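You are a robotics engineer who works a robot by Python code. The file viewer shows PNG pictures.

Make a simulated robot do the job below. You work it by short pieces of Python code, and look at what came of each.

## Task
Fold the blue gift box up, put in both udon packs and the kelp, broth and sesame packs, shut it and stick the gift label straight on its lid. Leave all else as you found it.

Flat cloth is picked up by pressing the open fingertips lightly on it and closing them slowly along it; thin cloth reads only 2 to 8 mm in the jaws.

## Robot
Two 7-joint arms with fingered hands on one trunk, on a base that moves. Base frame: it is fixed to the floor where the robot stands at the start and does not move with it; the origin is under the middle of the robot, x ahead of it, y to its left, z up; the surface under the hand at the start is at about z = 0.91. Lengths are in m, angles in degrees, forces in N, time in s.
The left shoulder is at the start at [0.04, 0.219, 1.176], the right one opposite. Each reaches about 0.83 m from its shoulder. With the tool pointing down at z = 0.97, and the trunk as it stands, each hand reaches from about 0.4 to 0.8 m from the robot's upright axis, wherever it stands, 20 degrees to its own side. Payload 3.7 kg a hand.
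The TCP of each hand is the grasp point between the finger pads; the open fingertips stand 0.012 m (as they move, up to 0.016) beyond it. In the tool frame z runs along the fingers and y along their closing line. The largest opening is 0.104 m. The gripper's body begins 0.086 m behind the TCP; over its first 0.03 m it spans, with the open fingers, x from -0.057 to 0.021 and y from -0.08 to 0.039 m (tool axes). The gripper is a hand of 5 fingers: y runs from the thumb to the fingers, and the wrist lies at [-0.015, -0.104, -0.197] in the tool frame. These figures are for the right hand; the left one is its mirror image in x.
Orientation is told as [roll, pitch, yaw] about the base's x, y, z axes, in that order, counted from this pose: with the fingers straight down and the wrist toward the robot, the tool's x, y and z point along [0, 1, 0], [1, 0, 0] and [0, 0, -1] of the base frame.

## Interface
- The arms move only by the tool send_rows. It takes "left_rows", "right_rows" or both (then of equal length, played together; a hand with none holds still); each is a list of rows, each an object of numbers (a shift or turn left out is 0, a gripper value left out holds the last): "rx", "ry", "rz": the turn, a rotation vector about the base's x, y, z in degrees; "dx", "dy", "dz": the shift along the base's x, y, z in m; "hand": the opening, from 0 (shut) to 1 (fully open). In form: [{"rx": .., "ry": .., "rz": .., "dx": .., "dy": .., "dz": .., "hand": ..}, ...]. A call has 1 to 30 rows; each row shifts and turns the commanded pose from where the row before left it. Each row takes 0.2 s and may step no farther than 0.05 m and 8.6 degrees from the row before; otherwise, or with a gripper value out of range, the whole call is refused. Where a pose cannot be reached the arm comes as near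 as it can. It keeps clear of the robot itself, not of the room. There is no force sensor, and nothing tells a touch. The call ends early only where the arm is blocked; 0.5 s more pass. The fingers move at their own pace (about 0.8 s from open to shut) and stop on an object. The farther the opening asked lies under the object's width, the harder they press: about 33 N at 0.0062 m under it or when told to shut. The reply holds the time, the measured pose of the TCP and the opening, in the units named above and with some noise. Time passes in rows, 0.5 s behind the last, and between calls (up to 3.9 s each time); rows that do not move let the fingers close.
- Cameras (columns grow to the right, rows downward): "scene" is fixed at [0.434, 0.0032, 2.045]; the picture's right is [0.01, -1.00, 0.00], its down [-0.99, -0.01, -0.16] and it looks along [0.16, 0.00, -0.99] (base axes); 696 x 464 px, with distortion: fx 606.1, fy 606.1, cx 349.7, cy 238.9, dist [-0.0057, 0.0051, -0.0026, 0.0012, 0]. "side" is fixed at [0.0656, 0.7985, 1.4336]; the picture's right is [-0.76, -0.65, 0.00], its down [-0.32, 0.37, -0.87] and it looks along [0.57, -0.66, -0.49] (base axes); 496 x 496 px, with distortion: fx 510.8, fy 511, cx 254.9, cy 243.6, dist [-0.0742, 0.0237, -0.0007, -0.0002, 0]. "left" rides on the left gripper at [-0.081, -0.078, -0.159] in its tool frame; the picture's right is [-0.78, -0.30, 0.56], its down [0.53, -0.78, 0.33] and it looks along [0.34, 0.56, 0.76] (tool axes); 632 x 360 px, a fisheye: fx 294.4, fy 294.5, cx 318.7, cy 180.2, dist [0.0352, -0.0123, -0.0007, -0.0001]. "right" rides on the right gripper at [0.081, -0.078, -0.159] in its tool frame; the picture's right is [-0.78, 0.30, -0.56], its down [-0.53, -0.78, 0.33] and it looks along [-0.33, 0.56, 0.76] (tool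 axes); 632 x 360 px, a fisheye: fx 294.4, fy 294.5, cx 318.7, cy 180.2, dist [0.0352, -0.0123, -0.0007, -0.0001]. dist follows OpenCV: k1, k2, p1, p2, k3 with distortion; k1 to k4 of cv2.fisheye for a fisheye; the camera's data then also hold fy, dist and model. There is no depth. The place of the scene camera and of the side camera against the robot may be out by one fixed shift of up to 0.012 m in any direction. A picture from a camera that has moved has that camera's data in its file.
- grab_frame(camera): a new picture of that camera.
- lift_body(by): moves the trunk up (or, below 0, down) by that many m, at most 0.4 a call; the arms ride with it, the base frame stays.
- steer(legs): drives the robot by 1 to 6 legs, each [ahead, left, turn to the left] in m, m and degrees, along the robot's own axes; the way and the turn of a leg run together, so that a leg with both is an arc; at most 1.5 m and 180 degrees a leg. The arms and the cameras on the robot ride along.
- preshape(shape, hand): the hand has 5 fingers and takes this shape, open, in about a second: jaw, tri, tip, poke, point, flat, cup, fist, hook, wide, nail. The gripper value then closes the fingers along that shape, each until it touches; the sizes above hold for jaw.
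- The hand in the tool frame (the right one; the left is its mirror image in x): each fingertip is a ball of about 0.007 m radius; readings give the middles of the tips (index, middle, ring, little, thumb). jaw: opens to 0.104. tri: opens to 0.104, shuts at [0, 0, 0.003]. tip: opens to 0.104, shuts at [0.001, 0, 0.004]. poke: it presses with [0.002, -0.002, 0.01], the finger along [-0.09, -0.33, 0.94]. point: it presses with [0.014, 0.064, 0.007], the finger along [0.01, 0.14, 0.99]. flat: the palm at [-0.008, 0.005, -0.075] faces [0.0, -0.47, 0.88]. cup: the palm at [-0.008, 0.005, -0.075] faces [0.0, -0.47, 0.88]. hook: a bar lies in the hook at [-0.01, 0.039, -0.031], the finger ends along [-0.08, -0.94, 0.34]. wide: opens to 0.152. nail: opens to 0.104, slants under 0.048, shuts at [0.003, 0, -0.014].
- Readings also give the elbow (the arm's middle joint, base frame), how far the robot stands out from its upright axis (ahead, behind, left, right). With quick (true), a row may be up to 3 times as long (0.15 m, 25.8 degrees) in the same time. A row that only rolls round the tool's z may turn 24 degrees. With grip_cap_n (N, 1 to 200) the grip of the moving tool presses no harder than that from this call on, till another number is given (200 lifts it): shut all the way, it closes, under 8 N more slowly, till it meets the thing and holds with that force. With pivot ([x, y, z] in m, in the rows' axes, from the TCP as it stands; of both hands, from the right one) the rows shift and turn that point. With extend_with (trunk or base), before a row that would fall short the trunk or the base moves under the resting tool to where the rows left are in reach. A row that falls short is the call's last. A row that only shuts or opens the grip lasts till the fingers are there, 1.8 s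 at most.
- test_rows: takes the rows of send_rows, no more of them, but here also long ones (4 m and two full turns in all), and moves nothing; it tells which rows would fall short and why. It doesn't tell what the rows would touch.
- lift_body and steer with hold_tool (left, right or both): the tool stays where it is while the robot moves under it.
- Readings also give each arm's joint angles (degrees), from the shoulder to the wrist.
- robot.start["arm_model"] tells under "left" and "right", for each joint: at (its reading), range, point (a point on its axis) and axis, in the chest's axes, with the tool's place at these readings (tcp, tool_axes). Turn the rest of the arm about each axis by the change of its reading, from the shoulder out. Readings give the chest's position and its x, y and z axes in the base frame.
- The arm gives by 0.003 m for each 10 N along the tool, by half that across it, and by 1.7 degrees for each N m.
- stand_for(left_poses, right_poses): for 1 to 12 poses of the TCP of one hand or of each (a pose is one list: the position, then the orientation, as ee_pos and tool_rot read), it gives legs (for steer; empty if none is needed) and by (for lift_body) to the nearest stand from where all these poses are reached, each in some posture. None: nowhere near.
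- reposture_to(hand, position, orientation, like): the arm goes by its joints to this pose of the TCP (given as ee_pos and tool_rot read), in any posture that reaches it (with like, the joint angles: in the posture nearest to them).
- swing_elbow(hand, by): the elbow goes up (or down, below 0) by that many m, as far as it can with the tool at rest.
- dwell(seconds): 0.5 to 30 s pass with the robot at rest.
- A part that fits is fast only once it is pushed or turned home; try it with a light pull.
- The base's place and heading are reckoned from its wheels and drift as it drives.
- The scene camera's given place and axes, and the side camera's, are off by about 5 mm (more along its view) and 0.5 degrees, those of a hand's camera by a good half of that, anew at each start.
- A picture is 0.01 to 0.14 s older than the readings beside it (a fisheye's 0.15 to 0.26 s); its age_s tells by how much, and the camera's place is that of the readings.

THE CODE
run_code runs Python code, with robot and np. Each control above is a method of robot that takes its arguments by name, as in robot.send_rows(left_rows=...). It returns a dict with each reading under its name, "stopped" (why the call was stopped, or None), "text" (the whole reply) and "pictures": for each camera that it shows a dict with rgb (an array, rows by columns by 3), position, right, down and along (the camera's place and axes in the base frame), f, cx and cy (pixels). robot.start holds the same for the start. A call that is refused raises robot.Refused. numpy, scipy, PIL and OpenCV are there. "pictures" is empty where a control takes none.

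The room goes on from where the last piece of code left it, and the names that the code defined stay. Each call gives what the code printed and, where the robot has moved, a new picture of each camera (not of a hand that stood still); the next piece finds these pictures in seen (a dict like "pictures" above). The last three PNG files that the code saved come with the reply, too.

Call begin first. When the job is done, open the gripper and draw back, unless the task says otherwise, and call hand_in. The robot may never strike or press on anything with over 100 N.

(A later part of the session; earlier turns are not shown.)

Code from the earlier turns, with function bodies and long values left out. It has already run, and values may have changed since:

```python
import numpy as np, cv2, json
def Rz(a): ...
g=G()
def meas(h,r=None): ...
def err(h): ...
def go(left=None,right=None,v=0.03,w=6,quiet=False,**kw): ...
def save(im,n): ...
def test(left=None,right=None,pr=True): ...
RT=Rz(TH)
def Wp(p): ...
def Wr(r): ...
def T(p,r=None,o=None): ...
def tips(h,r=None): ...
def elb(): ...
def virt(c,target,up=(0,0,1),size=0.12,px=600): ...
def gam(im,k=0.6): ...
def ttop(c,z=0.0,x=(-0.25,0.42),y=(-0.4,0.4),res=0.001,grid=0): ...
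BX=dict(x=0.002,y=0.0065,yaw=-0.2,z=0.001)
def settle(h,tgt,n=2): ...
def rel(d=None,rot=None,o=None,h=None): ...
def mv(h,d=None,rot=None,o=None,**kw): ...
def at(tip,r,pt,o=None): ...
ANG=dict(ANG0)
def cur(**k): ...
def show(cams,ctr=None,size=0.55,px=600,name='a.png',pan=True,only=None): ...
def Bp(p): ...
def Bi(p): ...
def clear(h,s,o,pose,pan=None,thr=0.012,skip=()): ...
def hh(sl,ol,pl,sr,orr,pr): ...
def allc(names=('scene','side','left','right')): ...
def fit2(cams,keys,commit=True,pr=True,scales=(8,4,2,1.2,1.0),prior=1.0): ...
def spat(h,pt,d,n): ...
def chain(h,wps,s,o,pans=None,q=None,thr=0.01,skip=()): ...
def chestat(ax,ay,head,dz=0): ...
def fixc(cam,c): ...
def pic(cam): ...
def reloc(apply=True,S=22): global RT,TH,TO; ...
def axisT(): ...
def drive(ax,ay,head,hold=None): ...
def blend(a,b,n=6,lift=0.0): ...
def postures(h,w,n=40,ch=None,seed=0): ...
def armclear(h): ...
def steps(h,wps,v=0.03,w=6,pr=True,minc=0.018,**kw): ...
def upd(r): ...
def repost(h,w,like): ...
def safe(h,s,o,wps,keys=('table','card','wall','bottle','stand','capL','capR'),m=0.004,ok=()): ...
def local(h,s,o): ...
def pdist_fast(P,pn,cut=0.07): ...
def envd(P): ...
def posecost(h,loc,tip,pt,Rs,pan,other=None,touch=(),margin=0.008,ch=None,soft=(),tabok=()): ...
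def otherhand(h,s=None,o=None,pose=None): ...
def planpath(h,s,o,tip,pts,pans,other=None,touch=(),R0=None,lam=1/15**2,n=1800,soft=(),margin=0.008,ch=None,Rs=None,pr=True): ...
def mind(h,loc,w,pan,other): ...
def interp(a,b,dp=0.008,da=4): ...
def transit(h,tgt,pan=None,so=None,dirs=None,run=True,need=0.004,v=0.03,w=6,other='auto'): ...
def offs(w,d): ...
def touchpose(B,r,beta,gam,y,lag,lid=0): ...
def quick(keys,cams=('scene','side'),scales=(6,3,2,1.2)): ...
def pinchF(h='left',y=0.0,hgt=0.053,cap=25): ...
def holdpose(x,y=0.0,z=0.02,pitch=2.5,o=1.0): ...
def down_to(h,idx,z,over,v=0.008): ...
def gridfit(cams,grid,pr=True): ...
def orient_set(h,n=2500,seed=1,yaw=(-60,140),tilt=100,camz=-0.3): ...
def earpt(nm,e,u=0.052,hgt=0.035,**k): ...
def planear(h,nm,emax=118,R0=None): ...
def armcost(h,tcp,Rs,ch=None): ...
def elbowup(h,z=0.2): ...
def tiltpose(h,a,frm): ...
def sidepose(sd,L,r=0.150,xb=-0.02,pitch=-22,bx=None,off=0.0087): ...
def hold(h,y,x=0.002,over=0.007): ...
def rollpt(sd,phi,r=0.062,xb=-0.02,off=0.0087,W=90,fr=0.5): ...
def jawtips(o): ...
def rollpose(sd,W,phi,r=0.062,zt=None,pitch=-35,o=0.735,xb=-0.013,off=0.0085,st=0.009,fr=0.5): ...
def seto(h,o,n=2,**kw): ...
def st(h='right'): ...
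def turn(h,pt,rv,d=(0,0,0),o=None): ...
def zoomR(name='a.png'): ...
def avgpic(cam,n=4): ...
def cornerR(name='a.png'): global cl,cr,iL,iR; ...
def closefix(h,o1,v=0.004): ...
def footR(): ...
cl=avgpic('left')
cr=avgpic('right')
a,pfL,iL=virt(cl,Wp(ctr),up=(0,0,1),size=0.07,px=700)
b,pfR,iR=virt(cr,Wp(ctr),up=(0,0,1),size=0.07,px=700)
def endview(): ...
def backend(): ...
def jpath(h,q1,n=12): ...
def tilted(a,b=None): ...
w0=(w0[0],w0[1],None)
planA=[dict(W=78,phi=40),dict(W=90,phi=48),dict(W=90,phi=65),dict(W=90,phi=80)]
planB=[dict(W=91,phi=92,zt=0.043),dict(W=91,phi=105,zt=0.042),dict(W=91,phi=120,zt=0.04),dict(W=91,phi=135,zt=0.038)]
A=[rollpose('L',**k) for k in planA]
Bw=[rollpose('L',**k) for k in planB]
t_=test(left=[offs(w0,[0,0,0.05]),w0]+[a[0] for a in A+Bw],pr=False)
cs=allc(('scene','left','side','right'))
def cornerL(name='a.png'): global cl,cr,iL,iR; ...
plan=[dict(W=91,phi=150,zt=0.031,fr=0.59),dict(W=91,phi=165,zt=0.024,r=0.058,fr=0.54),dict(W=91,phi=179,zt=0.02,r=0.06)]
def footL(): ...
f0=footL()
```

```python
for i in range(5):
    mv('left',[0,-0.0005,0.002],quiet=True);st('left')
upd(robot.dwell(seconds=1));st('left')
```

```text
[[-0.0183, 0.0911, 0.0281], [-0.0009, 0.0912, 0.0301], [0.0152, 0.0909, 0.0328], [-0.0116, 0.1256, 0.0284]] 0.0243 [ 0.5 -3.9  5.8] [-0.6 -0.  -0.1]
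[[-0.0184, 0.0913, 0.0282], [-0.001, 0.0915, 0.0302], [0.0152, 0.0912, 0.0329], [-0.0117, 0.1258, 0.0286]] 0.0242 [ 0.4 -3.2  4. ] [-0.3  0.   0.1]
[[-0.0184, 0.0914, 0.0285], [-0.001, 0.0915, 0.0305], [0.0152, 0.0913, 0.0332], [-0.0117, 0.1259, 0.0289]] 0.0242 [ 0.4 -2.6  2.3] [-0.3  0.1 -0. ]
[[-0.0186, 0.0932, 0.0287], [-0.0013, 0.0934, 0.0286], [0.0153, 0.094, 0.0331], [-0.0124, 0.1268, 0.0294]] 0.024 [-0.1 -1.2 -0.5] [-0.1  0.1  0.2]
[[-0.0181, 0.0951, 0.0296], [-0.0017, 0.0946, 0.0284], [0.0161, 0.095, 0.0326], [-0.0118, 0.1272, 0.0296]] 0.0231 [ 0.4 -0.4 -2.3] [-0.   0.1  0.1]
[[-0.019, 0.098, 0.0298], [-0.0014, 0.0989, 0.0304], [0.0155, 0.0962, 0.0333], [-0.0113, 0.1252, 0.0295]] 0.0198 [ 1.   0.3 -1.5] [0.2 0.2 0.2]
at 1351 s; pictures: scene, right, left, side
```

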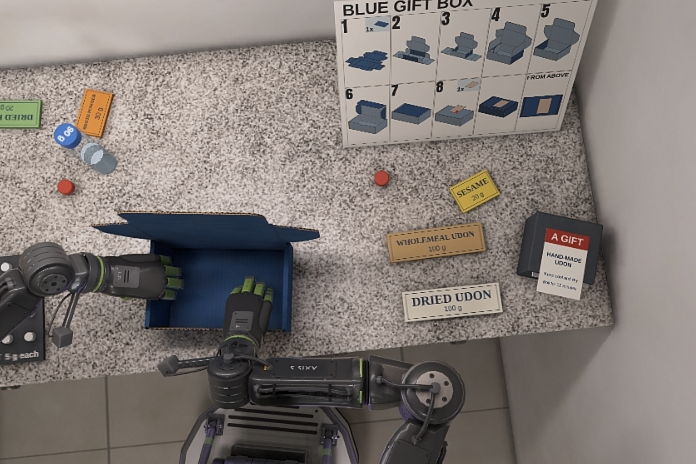

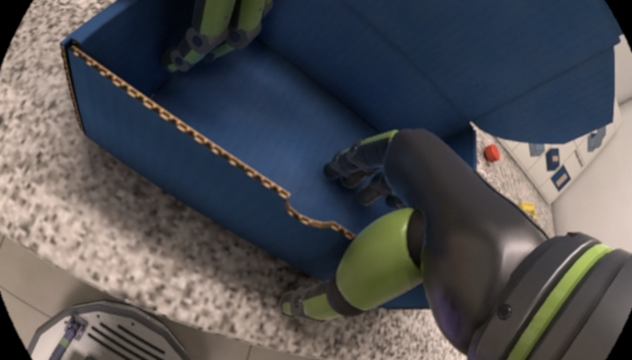

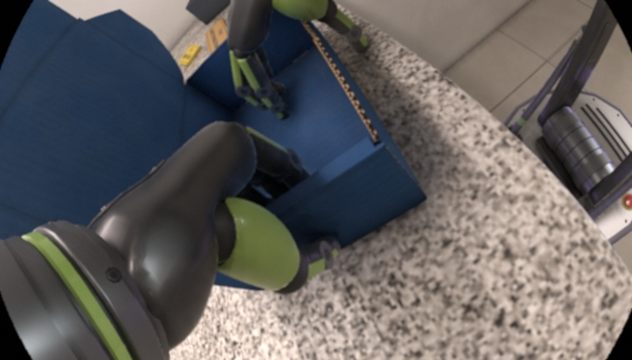

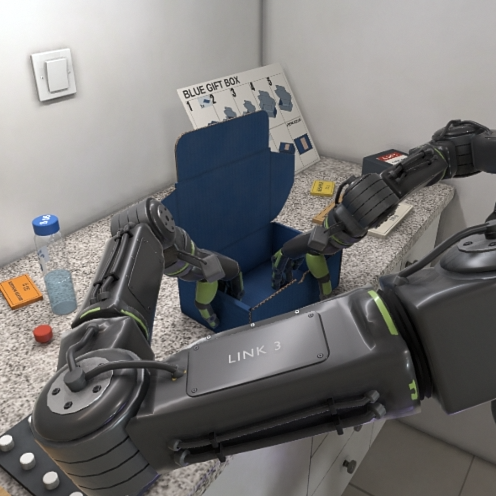

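```python
seto('right',1.0,n=2);st('right');st('left')
seto('left',0.0,n=4,grip_cap_n=28);st('left')
for i in range(2):
    mv('left',[0,0.001,0.001],quiet=True);st('left')
    if g.last['left_gripper_width']<0.012: break
upd(robot.dwell(seconds=1));st('left')
f1=footL();cornerL('b.png');save(np.hstack([f0,f1]),'a.png')
```

```text
[[0.0008, -0.0362, 0.0109], [0.0059, -0.0543, 0.0105], [0.0049, -0.0703, 0.0137], [-0.1149, -0.042, 0.0159]] 0.0971 [ 3.9 -2.5  6.9] [-0.2 -1.8 -0.1]
[[-0.0195, 0.1057, 0.0292], [-0.0021, 0.1051, 0.0314], [0.0149, 0.1038, 0.0342], [-0.0124, 0.1251, 0.0302]] 0.0099 [ 0.9  2.  -1.2] [0.2 0.2 0.2]
[[-0.02, 0.1065, 0.0303], [-0.0006, 0.1063, 0.0314], [0.0156, 0.1048, 0.0336], [-0.0138, 0.124, 0.031]] 0.0068 [ 0.4  1.8 -0.7] [ 0.2  0.3 -0. ]
[[-0.02, 0.1071, 0.0321], [-0.0001, 0.1062, 0.0329], [0.0155, 0.1053, 0.0354], [-0.0138, 0.1245, 0.0328]] 0.0067 [0.4 1.3 0.1] [ 0.2  0.2 -0.1]
[[-0.021, 0.1066, 0.0325], [0.0004, 0.1064, 0.0329], [0.0152, 0.1063, 0.0354], [-0.0134, 0.1246, 0.0328]] 0.0069 [0.9 1.4 0.1] [ 0.2  0.2 -0. ]
at 1367 s; pictures: scene, right, left, side, b.png, a.png
```

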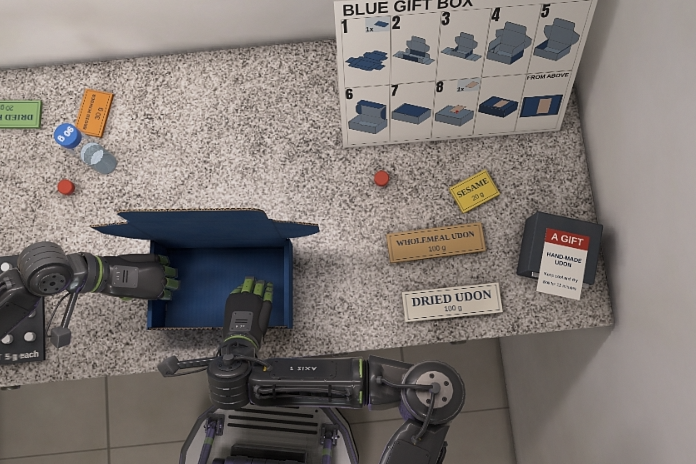

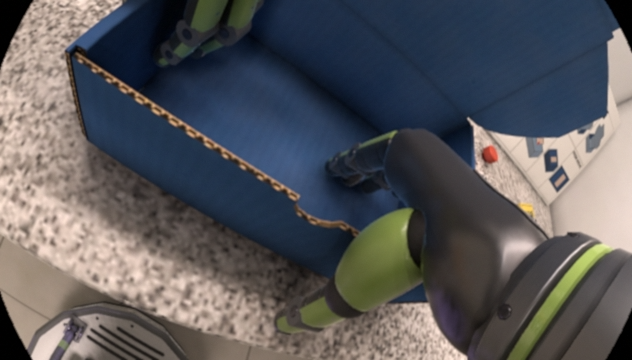

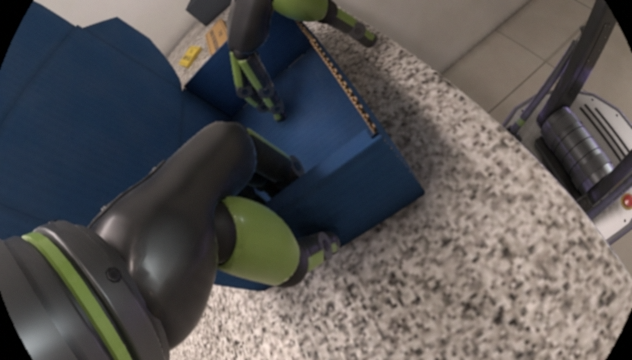

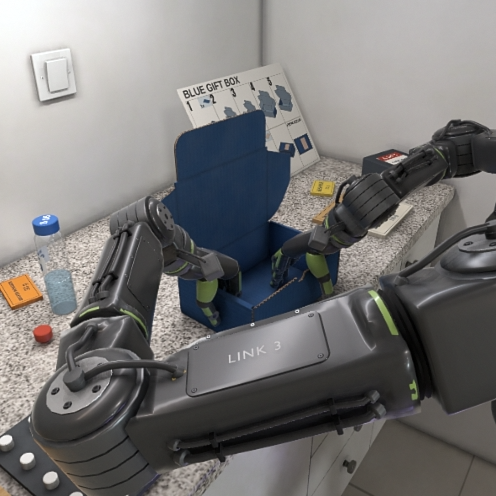

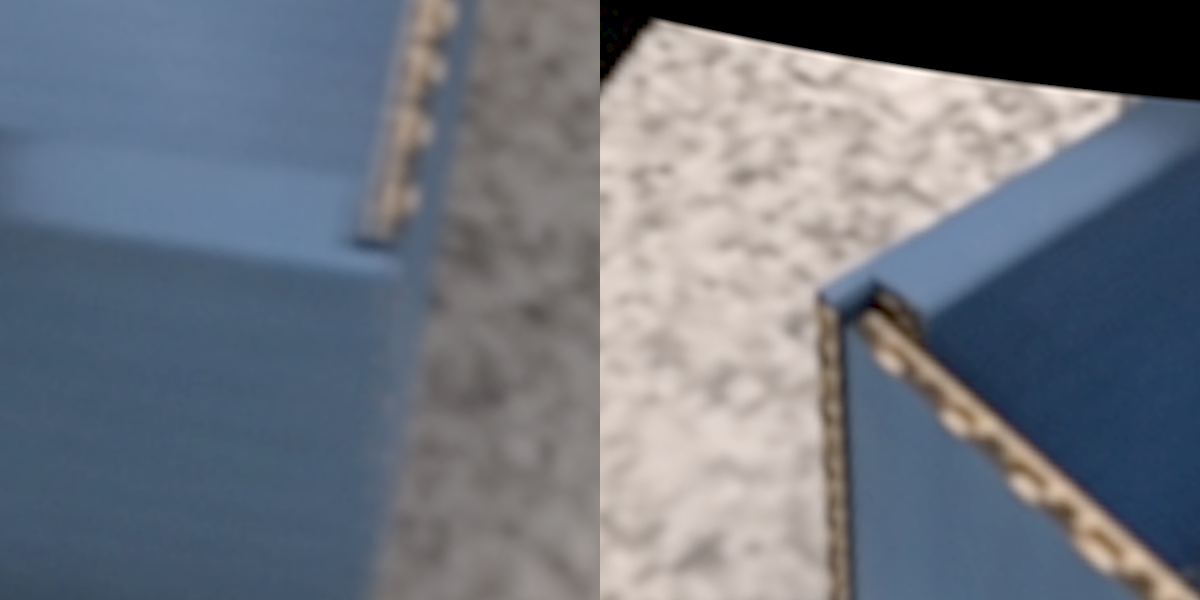

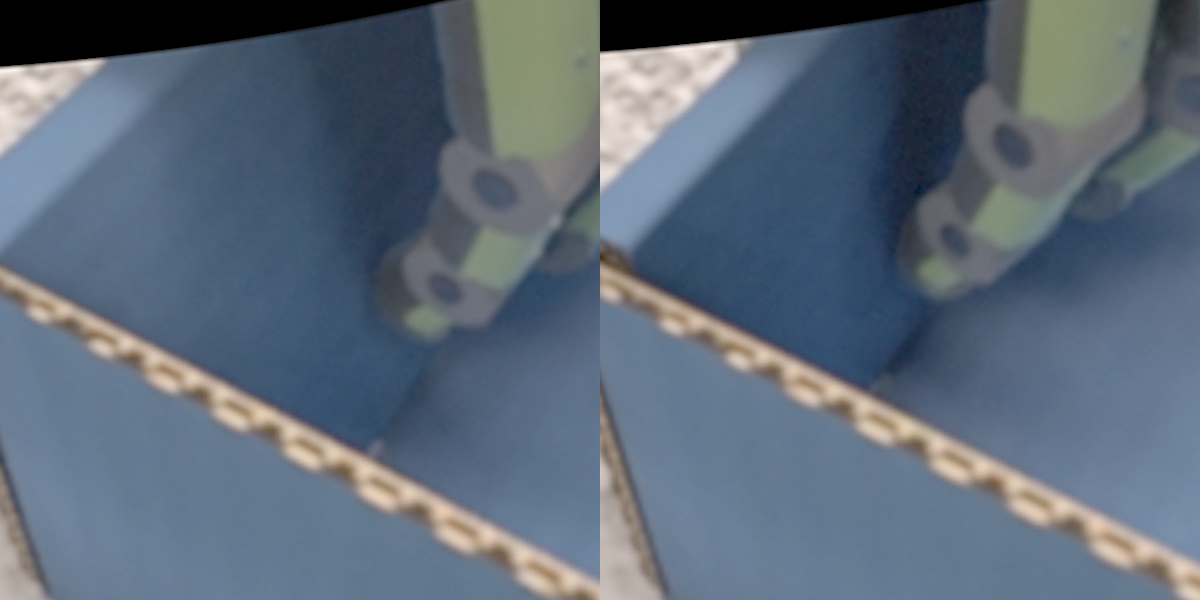

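```python
for i in range(3):
    mv('left',[0,0,-0.0018],quiet=True)
st('left')
seto('left',0.0,n=4,grip_cap_n=6);st('left')
seto('left',0.0,n=5,grip_cap_n=2);st('left')
cornerL('b.png')
seto('left',0.12,n=3);seto('left',0.3,n=4);st('left')
f2=footL();cornerL('c.png');save(np.hstack([f1,f2]),'a.png')
```

```text
[[-0.0177, 0.1062, 0.0298], [-0.0019, 0.1065, 0.0307], [0.0163, 0.1065, 0.0347], [-0.0126, 0.1242, 0.0303]] 0.007 [1.6 0.9 3. ] [ 0.2  0.1 -0. ]
[[-0.0177, 0.1042, 0.0283], [-0.0008, 0.1067, 0.0292], [0.0151, 0.1032, 0.0337], [-0.0121, 0.1262, 0.0291]] 0.0083 [1.4 1.6 3.1] [0.1 0.1 0.1]
[[-0.0174, 0.1017, 0.0251], [-0.0002, 0.102, 0.025], [0.0158, 0.1012, 0.0296], [-0.0111, 0.1247, 0.0266]] 0.0078 [ 1.4 -0.9 -0.1] [0.1 0.1 0.1]
[[-0.0181, 0.0923, 0.0256], [-0.0007, 0.0926, 0.0255], [0.0147, 0.0915, 0.0303], [-0.012, 0.1376, 0.0256]] 0.0316 [ 0.7  0.4 -0.1] [0.1 0.2 0.2]
at 1389 s; pictures: scene, left, side, b.png, c.png, a.png
```

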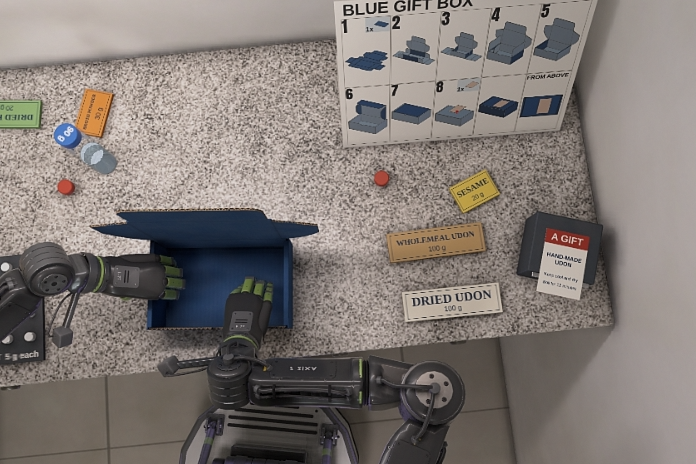

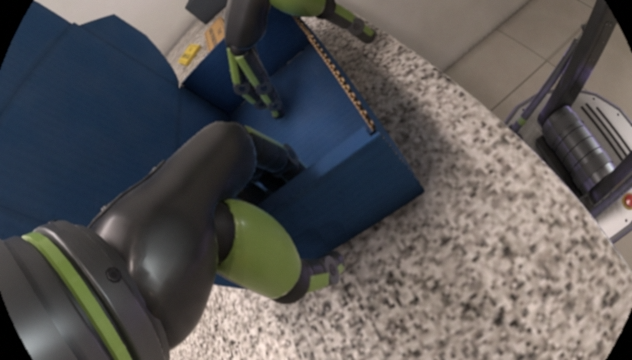

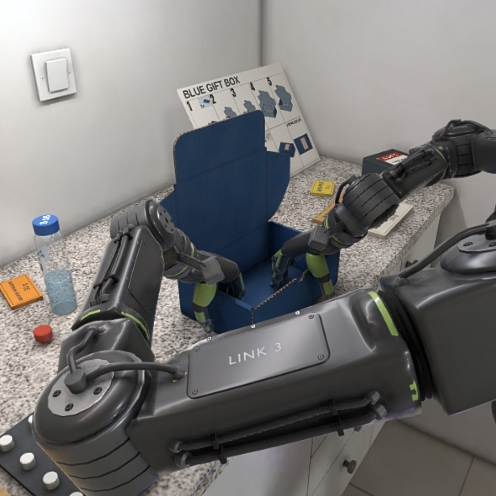

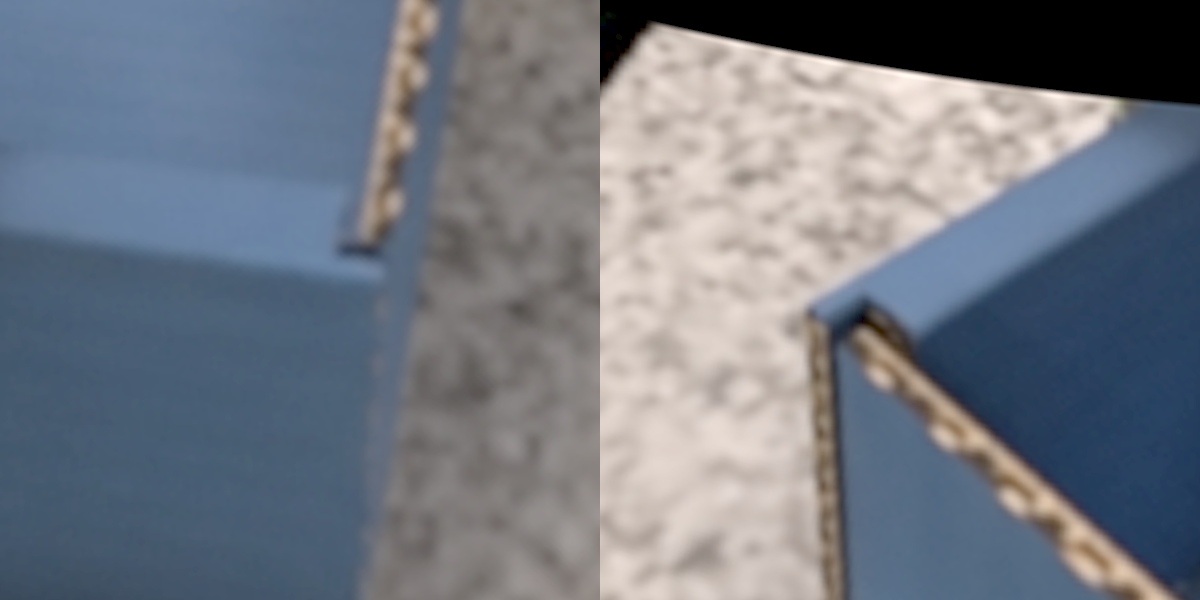

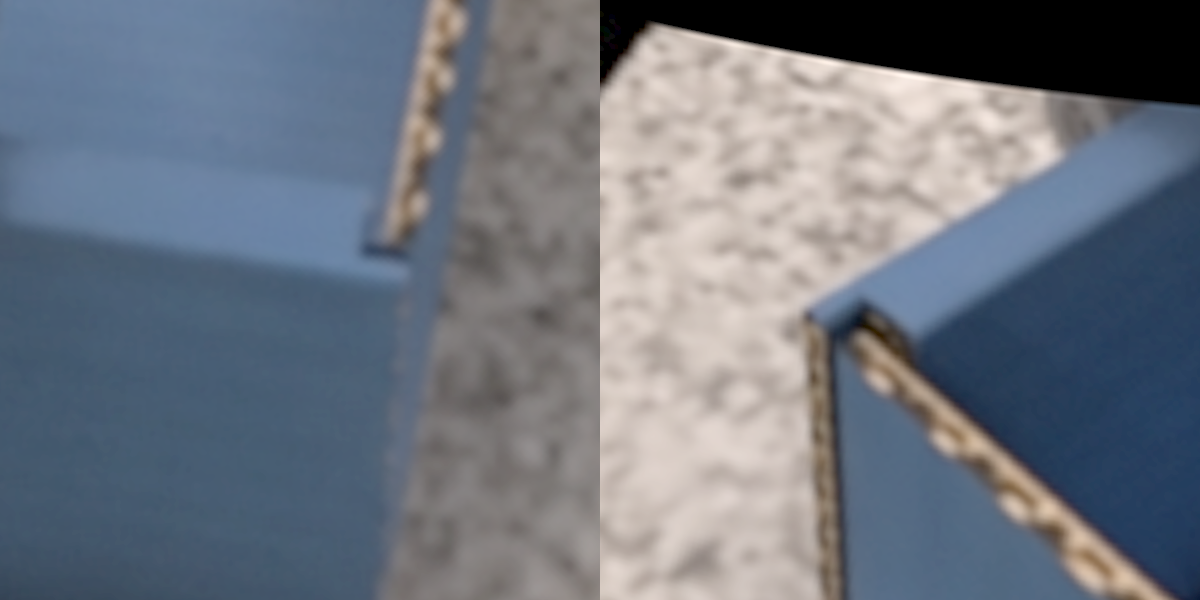

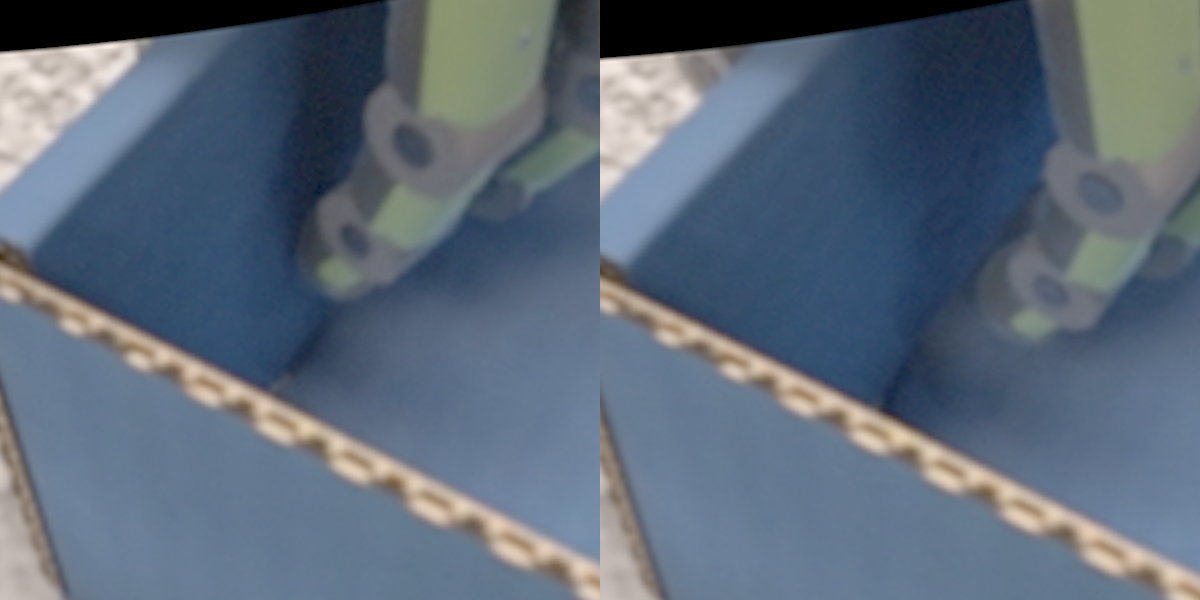

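```python
seto('left',0.55,n=3,grip_cap_n=200)
go(left=rel([0,0,0.085],h='left'),v=0.02,quiet=True)
seto('left',1.0,n=3)
ANG.update(L=89,Ls=88,Li=92,F=90)
cs=allc(('scene','left','side','right'));fit2(cs,['x','y','yaw','B','F','L'],scales=(6,3,2,1.2))
f,t=jawtips(1.0)
w=at(f,[0,-5,-90+BX['yaw']],Bp([-0.01,0.1125,0.097]))
print(clear('left','jaw',1,w,cur(),thr=0.015))
go(left=[offs(w,[0,0,0.015]),w],v=0.02,quiet=True);settle('left',w);st('left')
cr=avgpic('right',3);cl=avgpic('left',3)
ims=[gam(virt(c,Wp(Bp([-0.03,0.113,0.07])),up=(0,0,1),size=0.12,px=600)[0],0.5) for c in (cl,cr)];save(np.hstack(ims),'a.png')
```

```text
fit {'x': -0.0718, 'y': 0.0098, 'yaw': -5.3, 'B': 88.9, 'F': 91.2, 'L': 91.4} inl [0.6, 0.52, 0.65, 0.51]
{'L': 'mid3:10 idx3:10 ring3:14', 'Ls': 'mid3:9 idx3:10 ring3:13', 'Li': 'mid3:9 idx3:10 ring3:13'}
[[-0.0164, 0.1137, 0.0976], [0.0012, 0.1116, 0.0976], [0.017, 0.1117, 0.1016], [-0.0092, 0.2287, 0.0878]] 0.0975 [ 0.2  0.5 -0.2] [ 0.2 -0.1  0.1]
at 1412 s; pictures: scene, left, side, a.png
```

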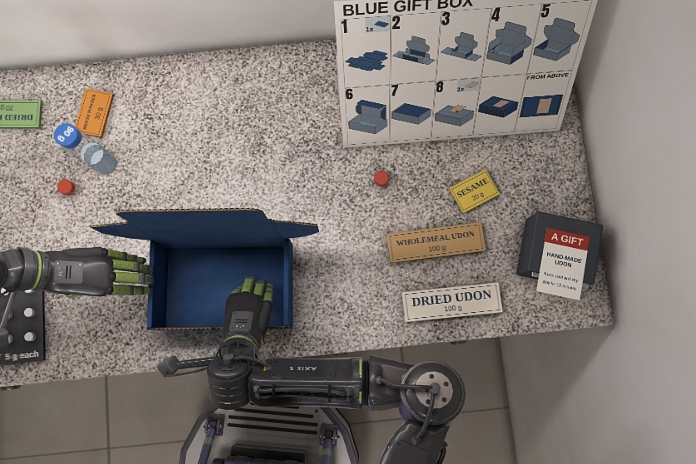

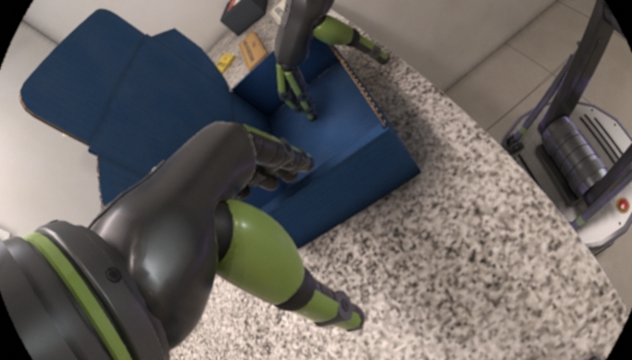

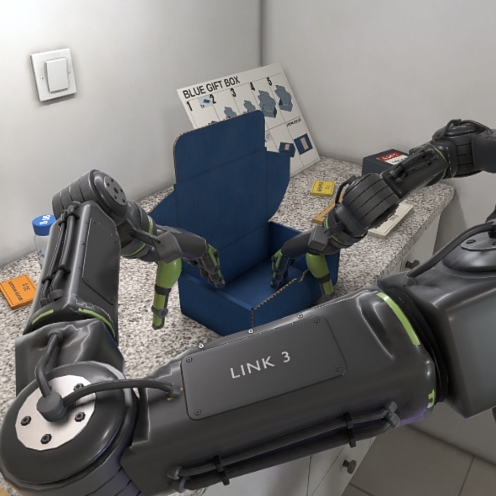

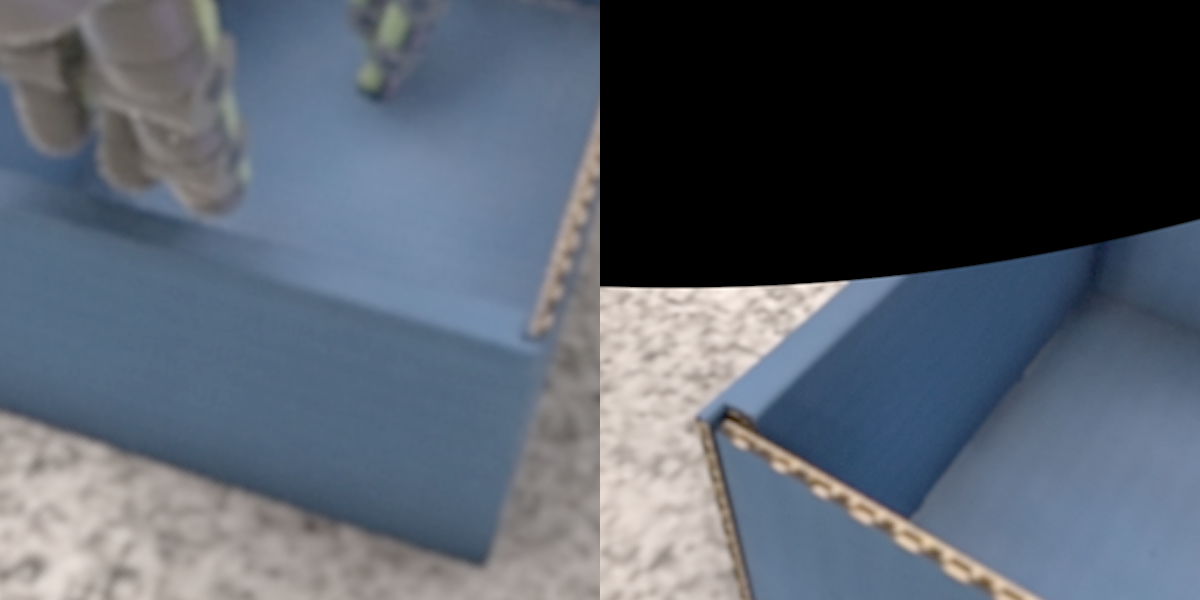

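```python
mv('left',[0,0.001,-0.005],v=0.004,quiet=True);e0=(err('left')[0]@RT)[2]
for i in range(7):
    mv('left',[0,0,-0.002],quiet=True);e=(err('left')[0]@RT)[2]
    print(Bi(tips('left'))[[0,1]].round(4).tolist(),round(e,1))
    if e>6.0 or Bi(tips('left'))[1][2]<0.083: break
upd(robot.dwell(seconds=2))
go(left=rel([0,0,0.02],h='left'),v=0.006,quiet=True)
go(left=rel([0,0.03,0.08],h='left'),quiet=True)
go(right=rel([0,0,0.012],h='right'),v=0.006,quiet=True,grip_cap_n=200)
go(right=rel([-0.008,0,0.01],h='right'),v=0.01,quiet=True)
go(right=rel([-0.03,0,0.14],h='right'),v=0.025,quiet=True)
cs=allc(('scene','left','side','right'));fit2(cs,['x','y','yaw','B','F','L','R','lid','tuck','DL','DR'],scales=(6,3,2,1.2))
show(cs,size=0.45,pan=False)
```

```text
[[-0.0163, 0.1155, 0.0912], [0.0013, 0.1134, 0.0912]] 0.4
[[-0.0152, 0.1153, 0.0892], [0.0024, 0.1133, 0.0892]] 0.4
[[-0.0151, 0.1157, 0.0897], [0.0025, 0.1137, 0.0897]] 2.7
[[-0.0171, 0.1161, 0.0883], [0.0005, 0.114, 0.0884]] 3.0
[[-0.0154, 0.1143, 0.0884], [0.0024, 0.1128, 0.0895]] 4.8
[[-0.0133, 0.1163, 0.0873], [0.0027, 0.1127, 0.0876]] 6.3
fit {'x': -0.0711, 'y': 0.0078, 'yaw': -4.9, 'B': 89.2, 'F': 91.4, 'L': 91.0, 'R': 87.9, 'lid': 0.5, 'tuck': 2.5, 'DL': 0.8, 'DR': 3.0} inl [0.58, 0.77, 0.77, 0.78]
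at 1433 s; pictures: scene, right, left, side, a.png
```

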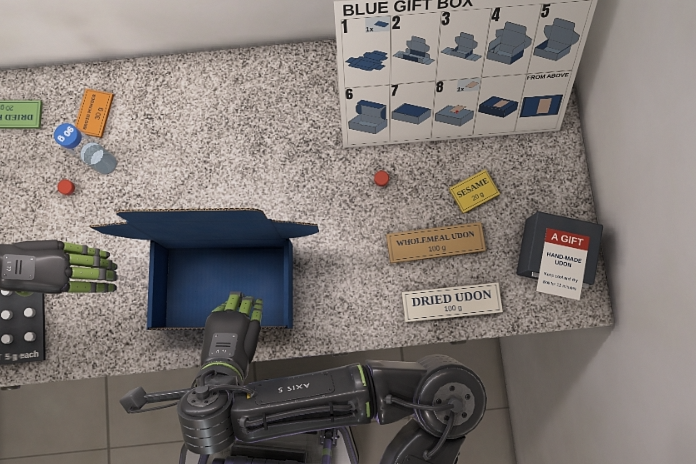

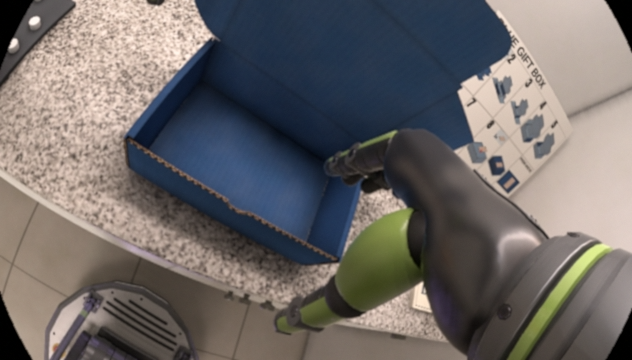

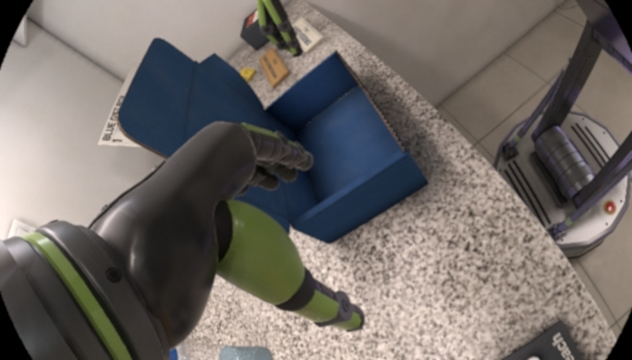

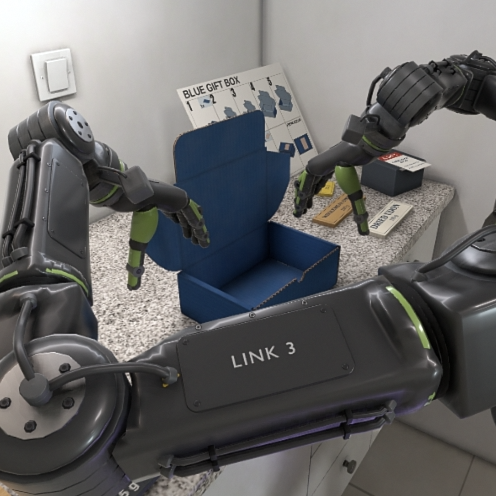

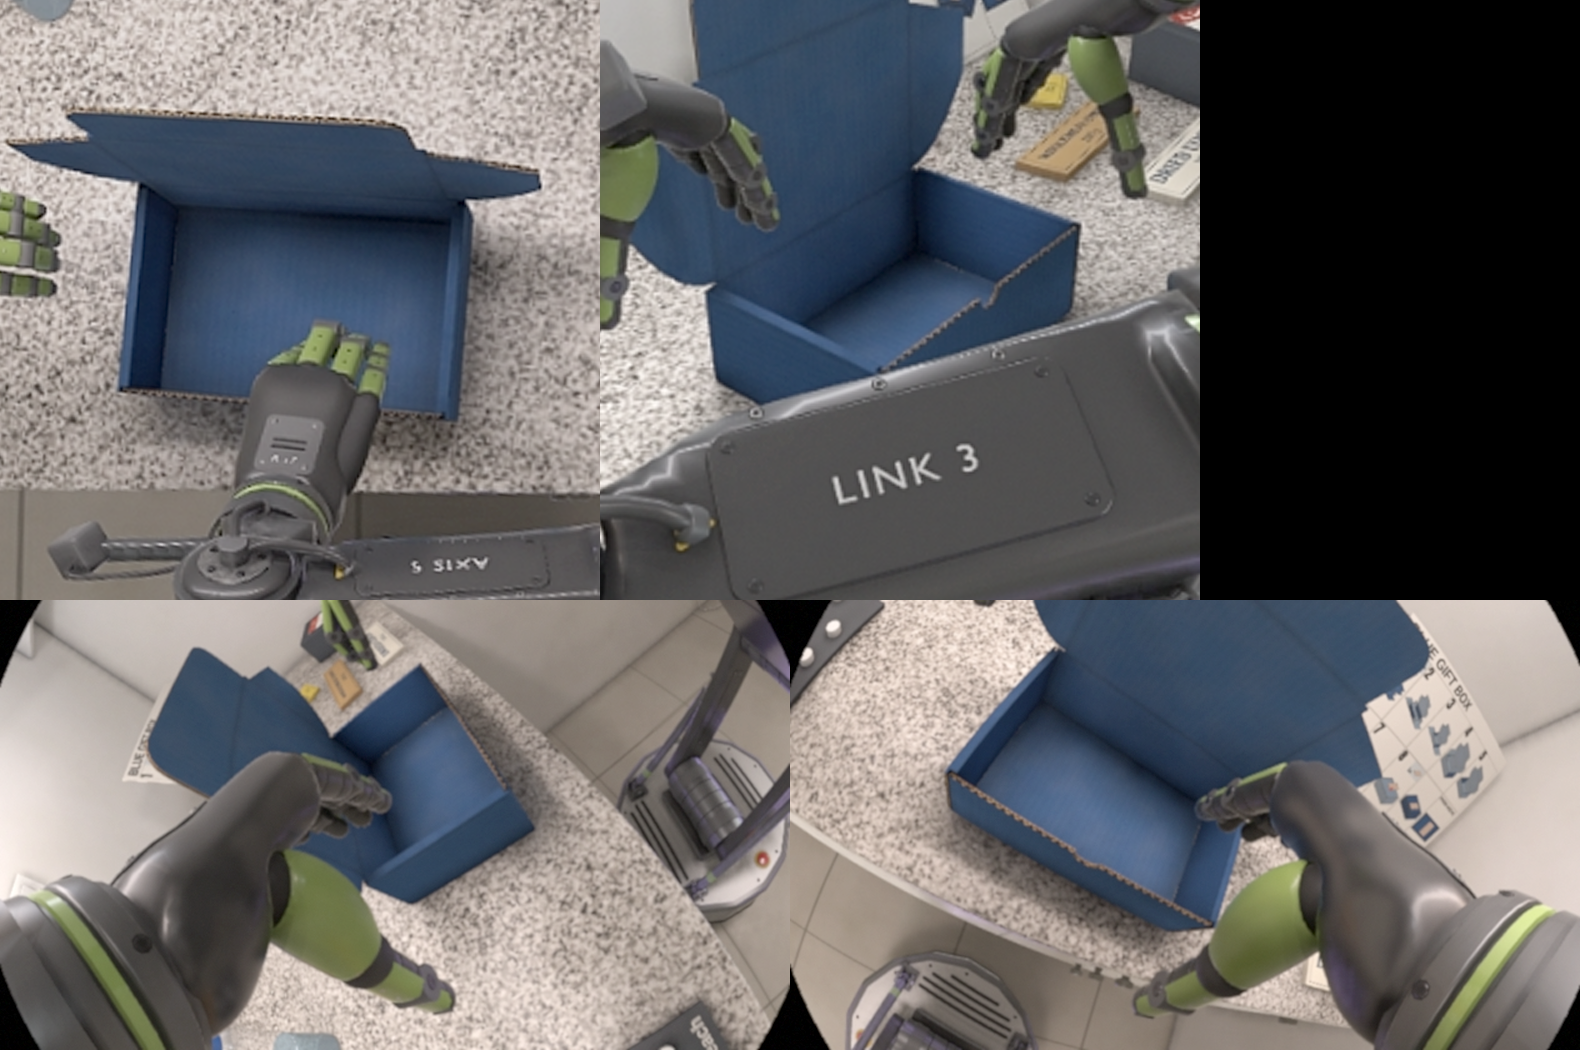

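```python
transit('left',T([-0.13,0.27,0.20],[0,-10,-60]),so=('jaw',1),need=0.012)
w=T([-0.13,-0.36,0.16],[0,0,15])
print(test(right=[w],pr=False)[:200])
transit('right',w,so=('jaw',1),need=0.012)
print(elb())
c0=avgpic('scene');cr=avgpic('right',2)
a=ttop(c0,0.015,x=(-0.21,0.15),y=(-0.72,-0.25),res=0.0006,grid=True);b=ttop(cr,0.015,x=(-0.21,0.15),y=(-0.72,-0.25),res=0.0006,grid=True)
save(np.hstack([gam(a,0.85),gam(b,0.85)]),'a.png')
```

```text
transit left (0, 0, 0) (0, 0, 0) arm [0.298 0.914] [ 67.  94. -54. 125. 114. -55. -20.]
every row is in reach
right fingertips at the last pose, as now bent (base frame): [[0.565, -0.104, 1.068], [0.573, -0.119, 1.067], [0.58, -0.135, 1.071], [0.584, -0.15, 1.089], [0.457, -0.151, 1.069]
transit right (0, 0, 0) (0, 0, 0) arm [0.298 0.167] [ 82.  75. -72. 106.  87. -63.   6.]
{'left': array([-0.4093,  0.5806,  0.3245]), 'right': array([-0.5064, -0.4802,  0.3051])}
at 1454 s; pictures: scene, right, left, side, a.png
```

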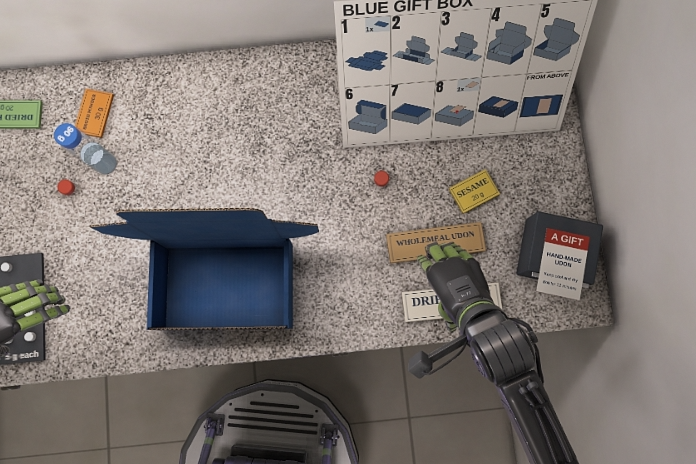

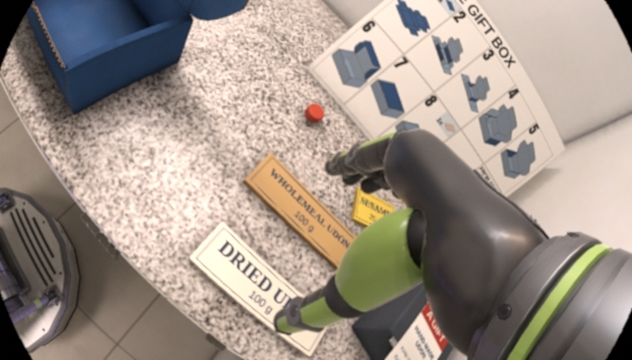

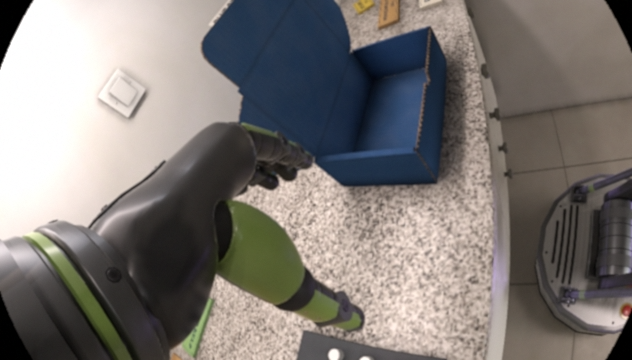

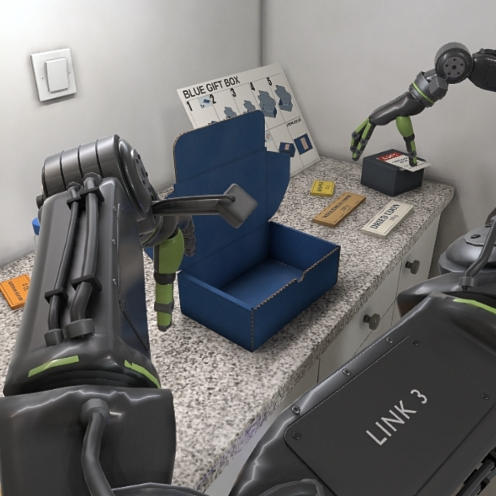

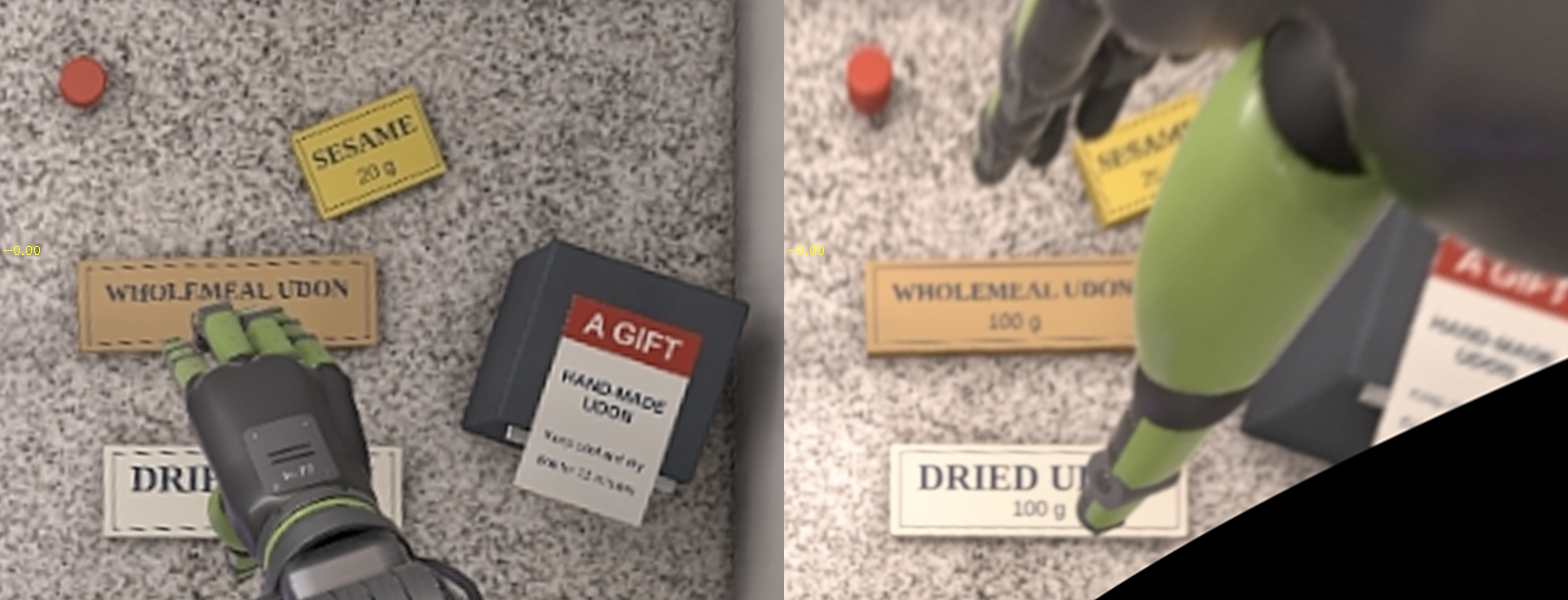

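```python
def grasp_pose(h,c,yaw,z=0.02,pitch=-1.0,roll=0,dy=0.005):
    sg=1 if h=='right' else -1
    p=np.array([c[0],c[1],z])+Rz(yaw)@[0,sg*dy,0]
    return T(p,Rz(yaw)@RT.T@Wr([roll,pitch,0]) if False else [roll,pitch,yaw],None)
def touch_down(h,zt=0.009,over=1.5,lim=8):
    g.e0=(err(h)[0]@RT)[2]
    for i in range(lim):
        mv(h,[0,0,-0.0015],quiet=True);t=tips(h)[[0,1,4],2];e=(err(h)[0]@RT)[2]-g.e0
        print(t.round(4),round(e,1))
        if (e>over+1 and t.min()<zt+0.002) or e>5 or t.min()<zt-0.002: break
seto('right',0.72,n=3)
G=grasp_pose('right',(-0.145,-0.4024),0,z=0.019)
print(clear('right','jaw',0.72,G,None,thr=0.03))
steps('right',[offs(G,[0,0,0.06]),G],v=0.02);settle('right',G)
touch_down('right')
cr=avgpic('right',2);c1=avgpic('side',2)
ims=[gam(virt(c,Wp([-0.145,-0.40,0.01]),up=(0,0,1),size=0.2,px=650)[0],0.8) for c in (cr,c1)];save(np.hstack(ims),'a.png');print(tips('right').round(4))
```

```text
{'table': 'th3:8 mid3:8 idx3:9'}
[ 72.  80. -77. 108.  72. -50.  23.] [-0.54 -0.48  0.3 ] (np.float64(0.224), np.float64(0.164)) [ 0.2 -3.   0.2] [-0.1 -0.1 -0.1]
[ 65.  79. -80. 106.  65. -42.  26.] [-0.53 -0.48  0.29] (np.float64(0.165), np.float64(0.165)) [-0.8 -1.9 -0.2] [-0.2  0.1 -0.1]
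[0.0168 0.0156 0.0162] 1.2
[0.0142 0.013  0.0136] 0.1
[0.014  0.0128 0.0134] 1.4
[0.0123 0.0111 0.0117] 1.2
[0.0108 0.0096 0.0102] 1.2
[0.0099 0.0087 0.0093] 1.8
[0.0103 0.0091 0.0091] 3.8
[[-0.1016 -0.3915  0.0103]
 [-0.0998 -0.408   0.0091]
 [-0.1006 -0.4236  0.0145]
 [-0.0984 -0.4398  0.0277]
 [-0.1905 -0.3986  0.0091]]
at 1471 s; pictures: scene, right, side, a.png
```

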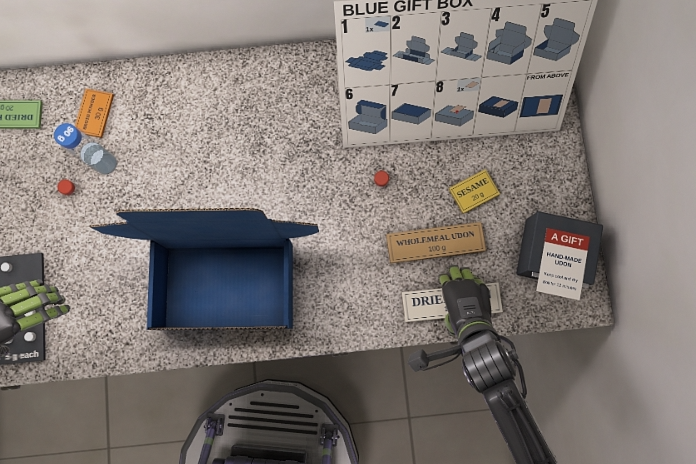

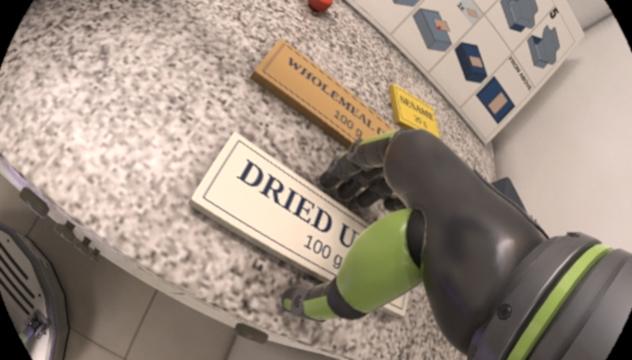

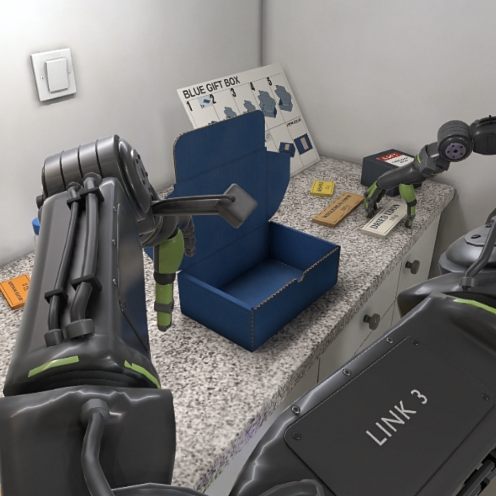

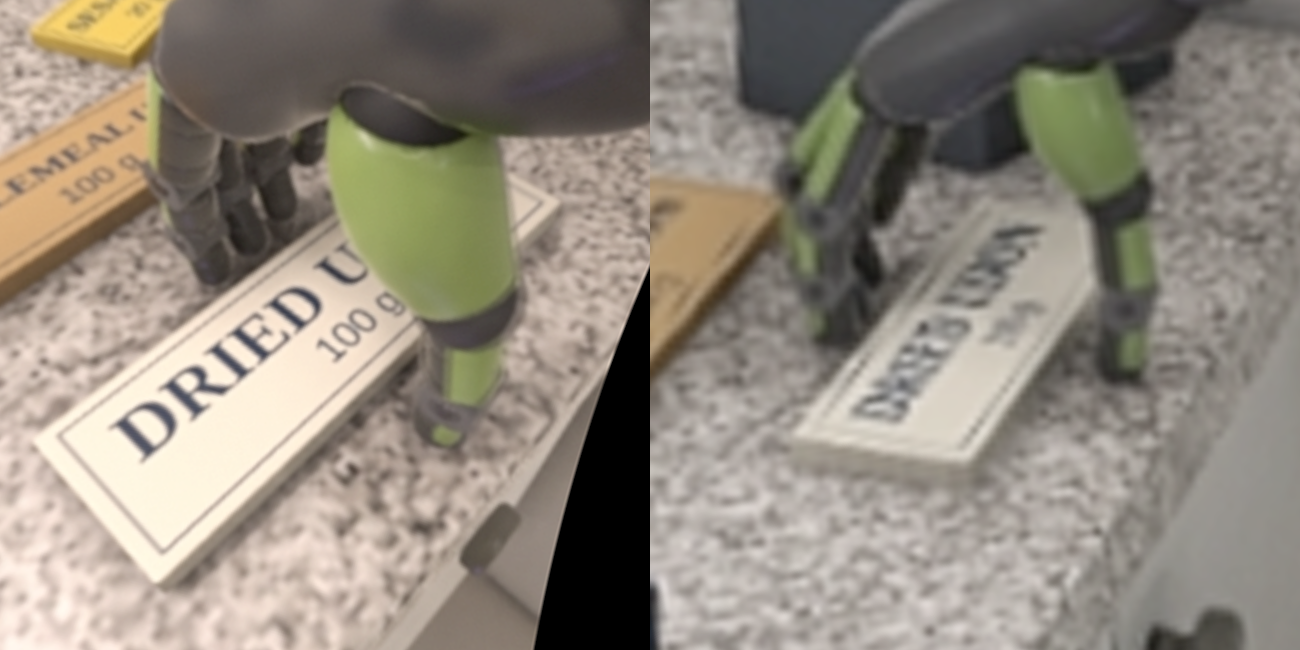

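```python
mv('right',[0,0,0.001],quiet=True)
seto('right',0.3,n=6,grip_cap_n=12);print(tips('right').round(4),g.last['right_gripper_width'],(err('right')[0]@RT).round(1))
go(right=rel([0,0,0.017],h='right'),v=0.006,quiet=True);print(tips('right').round(4),g.last['right_gripper_width'])
cr=avgpic('right',2);c1=avgpic('side',2)
ims=[gam(virt(c,Wp([-0.145,-0.40,0.02]),up=(0,0,1),size=0.2,px=650)[0],0.8) for c in (cr,c1)];save(np.hstack(ims),'a.png')
```

```text
[[-0.1159 -0.3927  0.008 ]
 [-0.1161 -0.4086  0.0085]
 [-0.1158 -0.4254  0.013 ]
 [-0.1196 -0.4408  0.0243]
 [-0.1805 -0.3987  0.0086]] 0.0466 [-0.5 -2.   1.7]
[[-0.1147 -0.3934  0.0236]
 [-0.1149 -0.4093  0.0241]
 [-0.1145 -0.4261  0.0286]
 [-0.1184 -0.4415  0.04  ]
 [-0.1795 -0.3978  0.0239]] 0.0467
at 1479 s; pictures: scene, right, side, a.png
```

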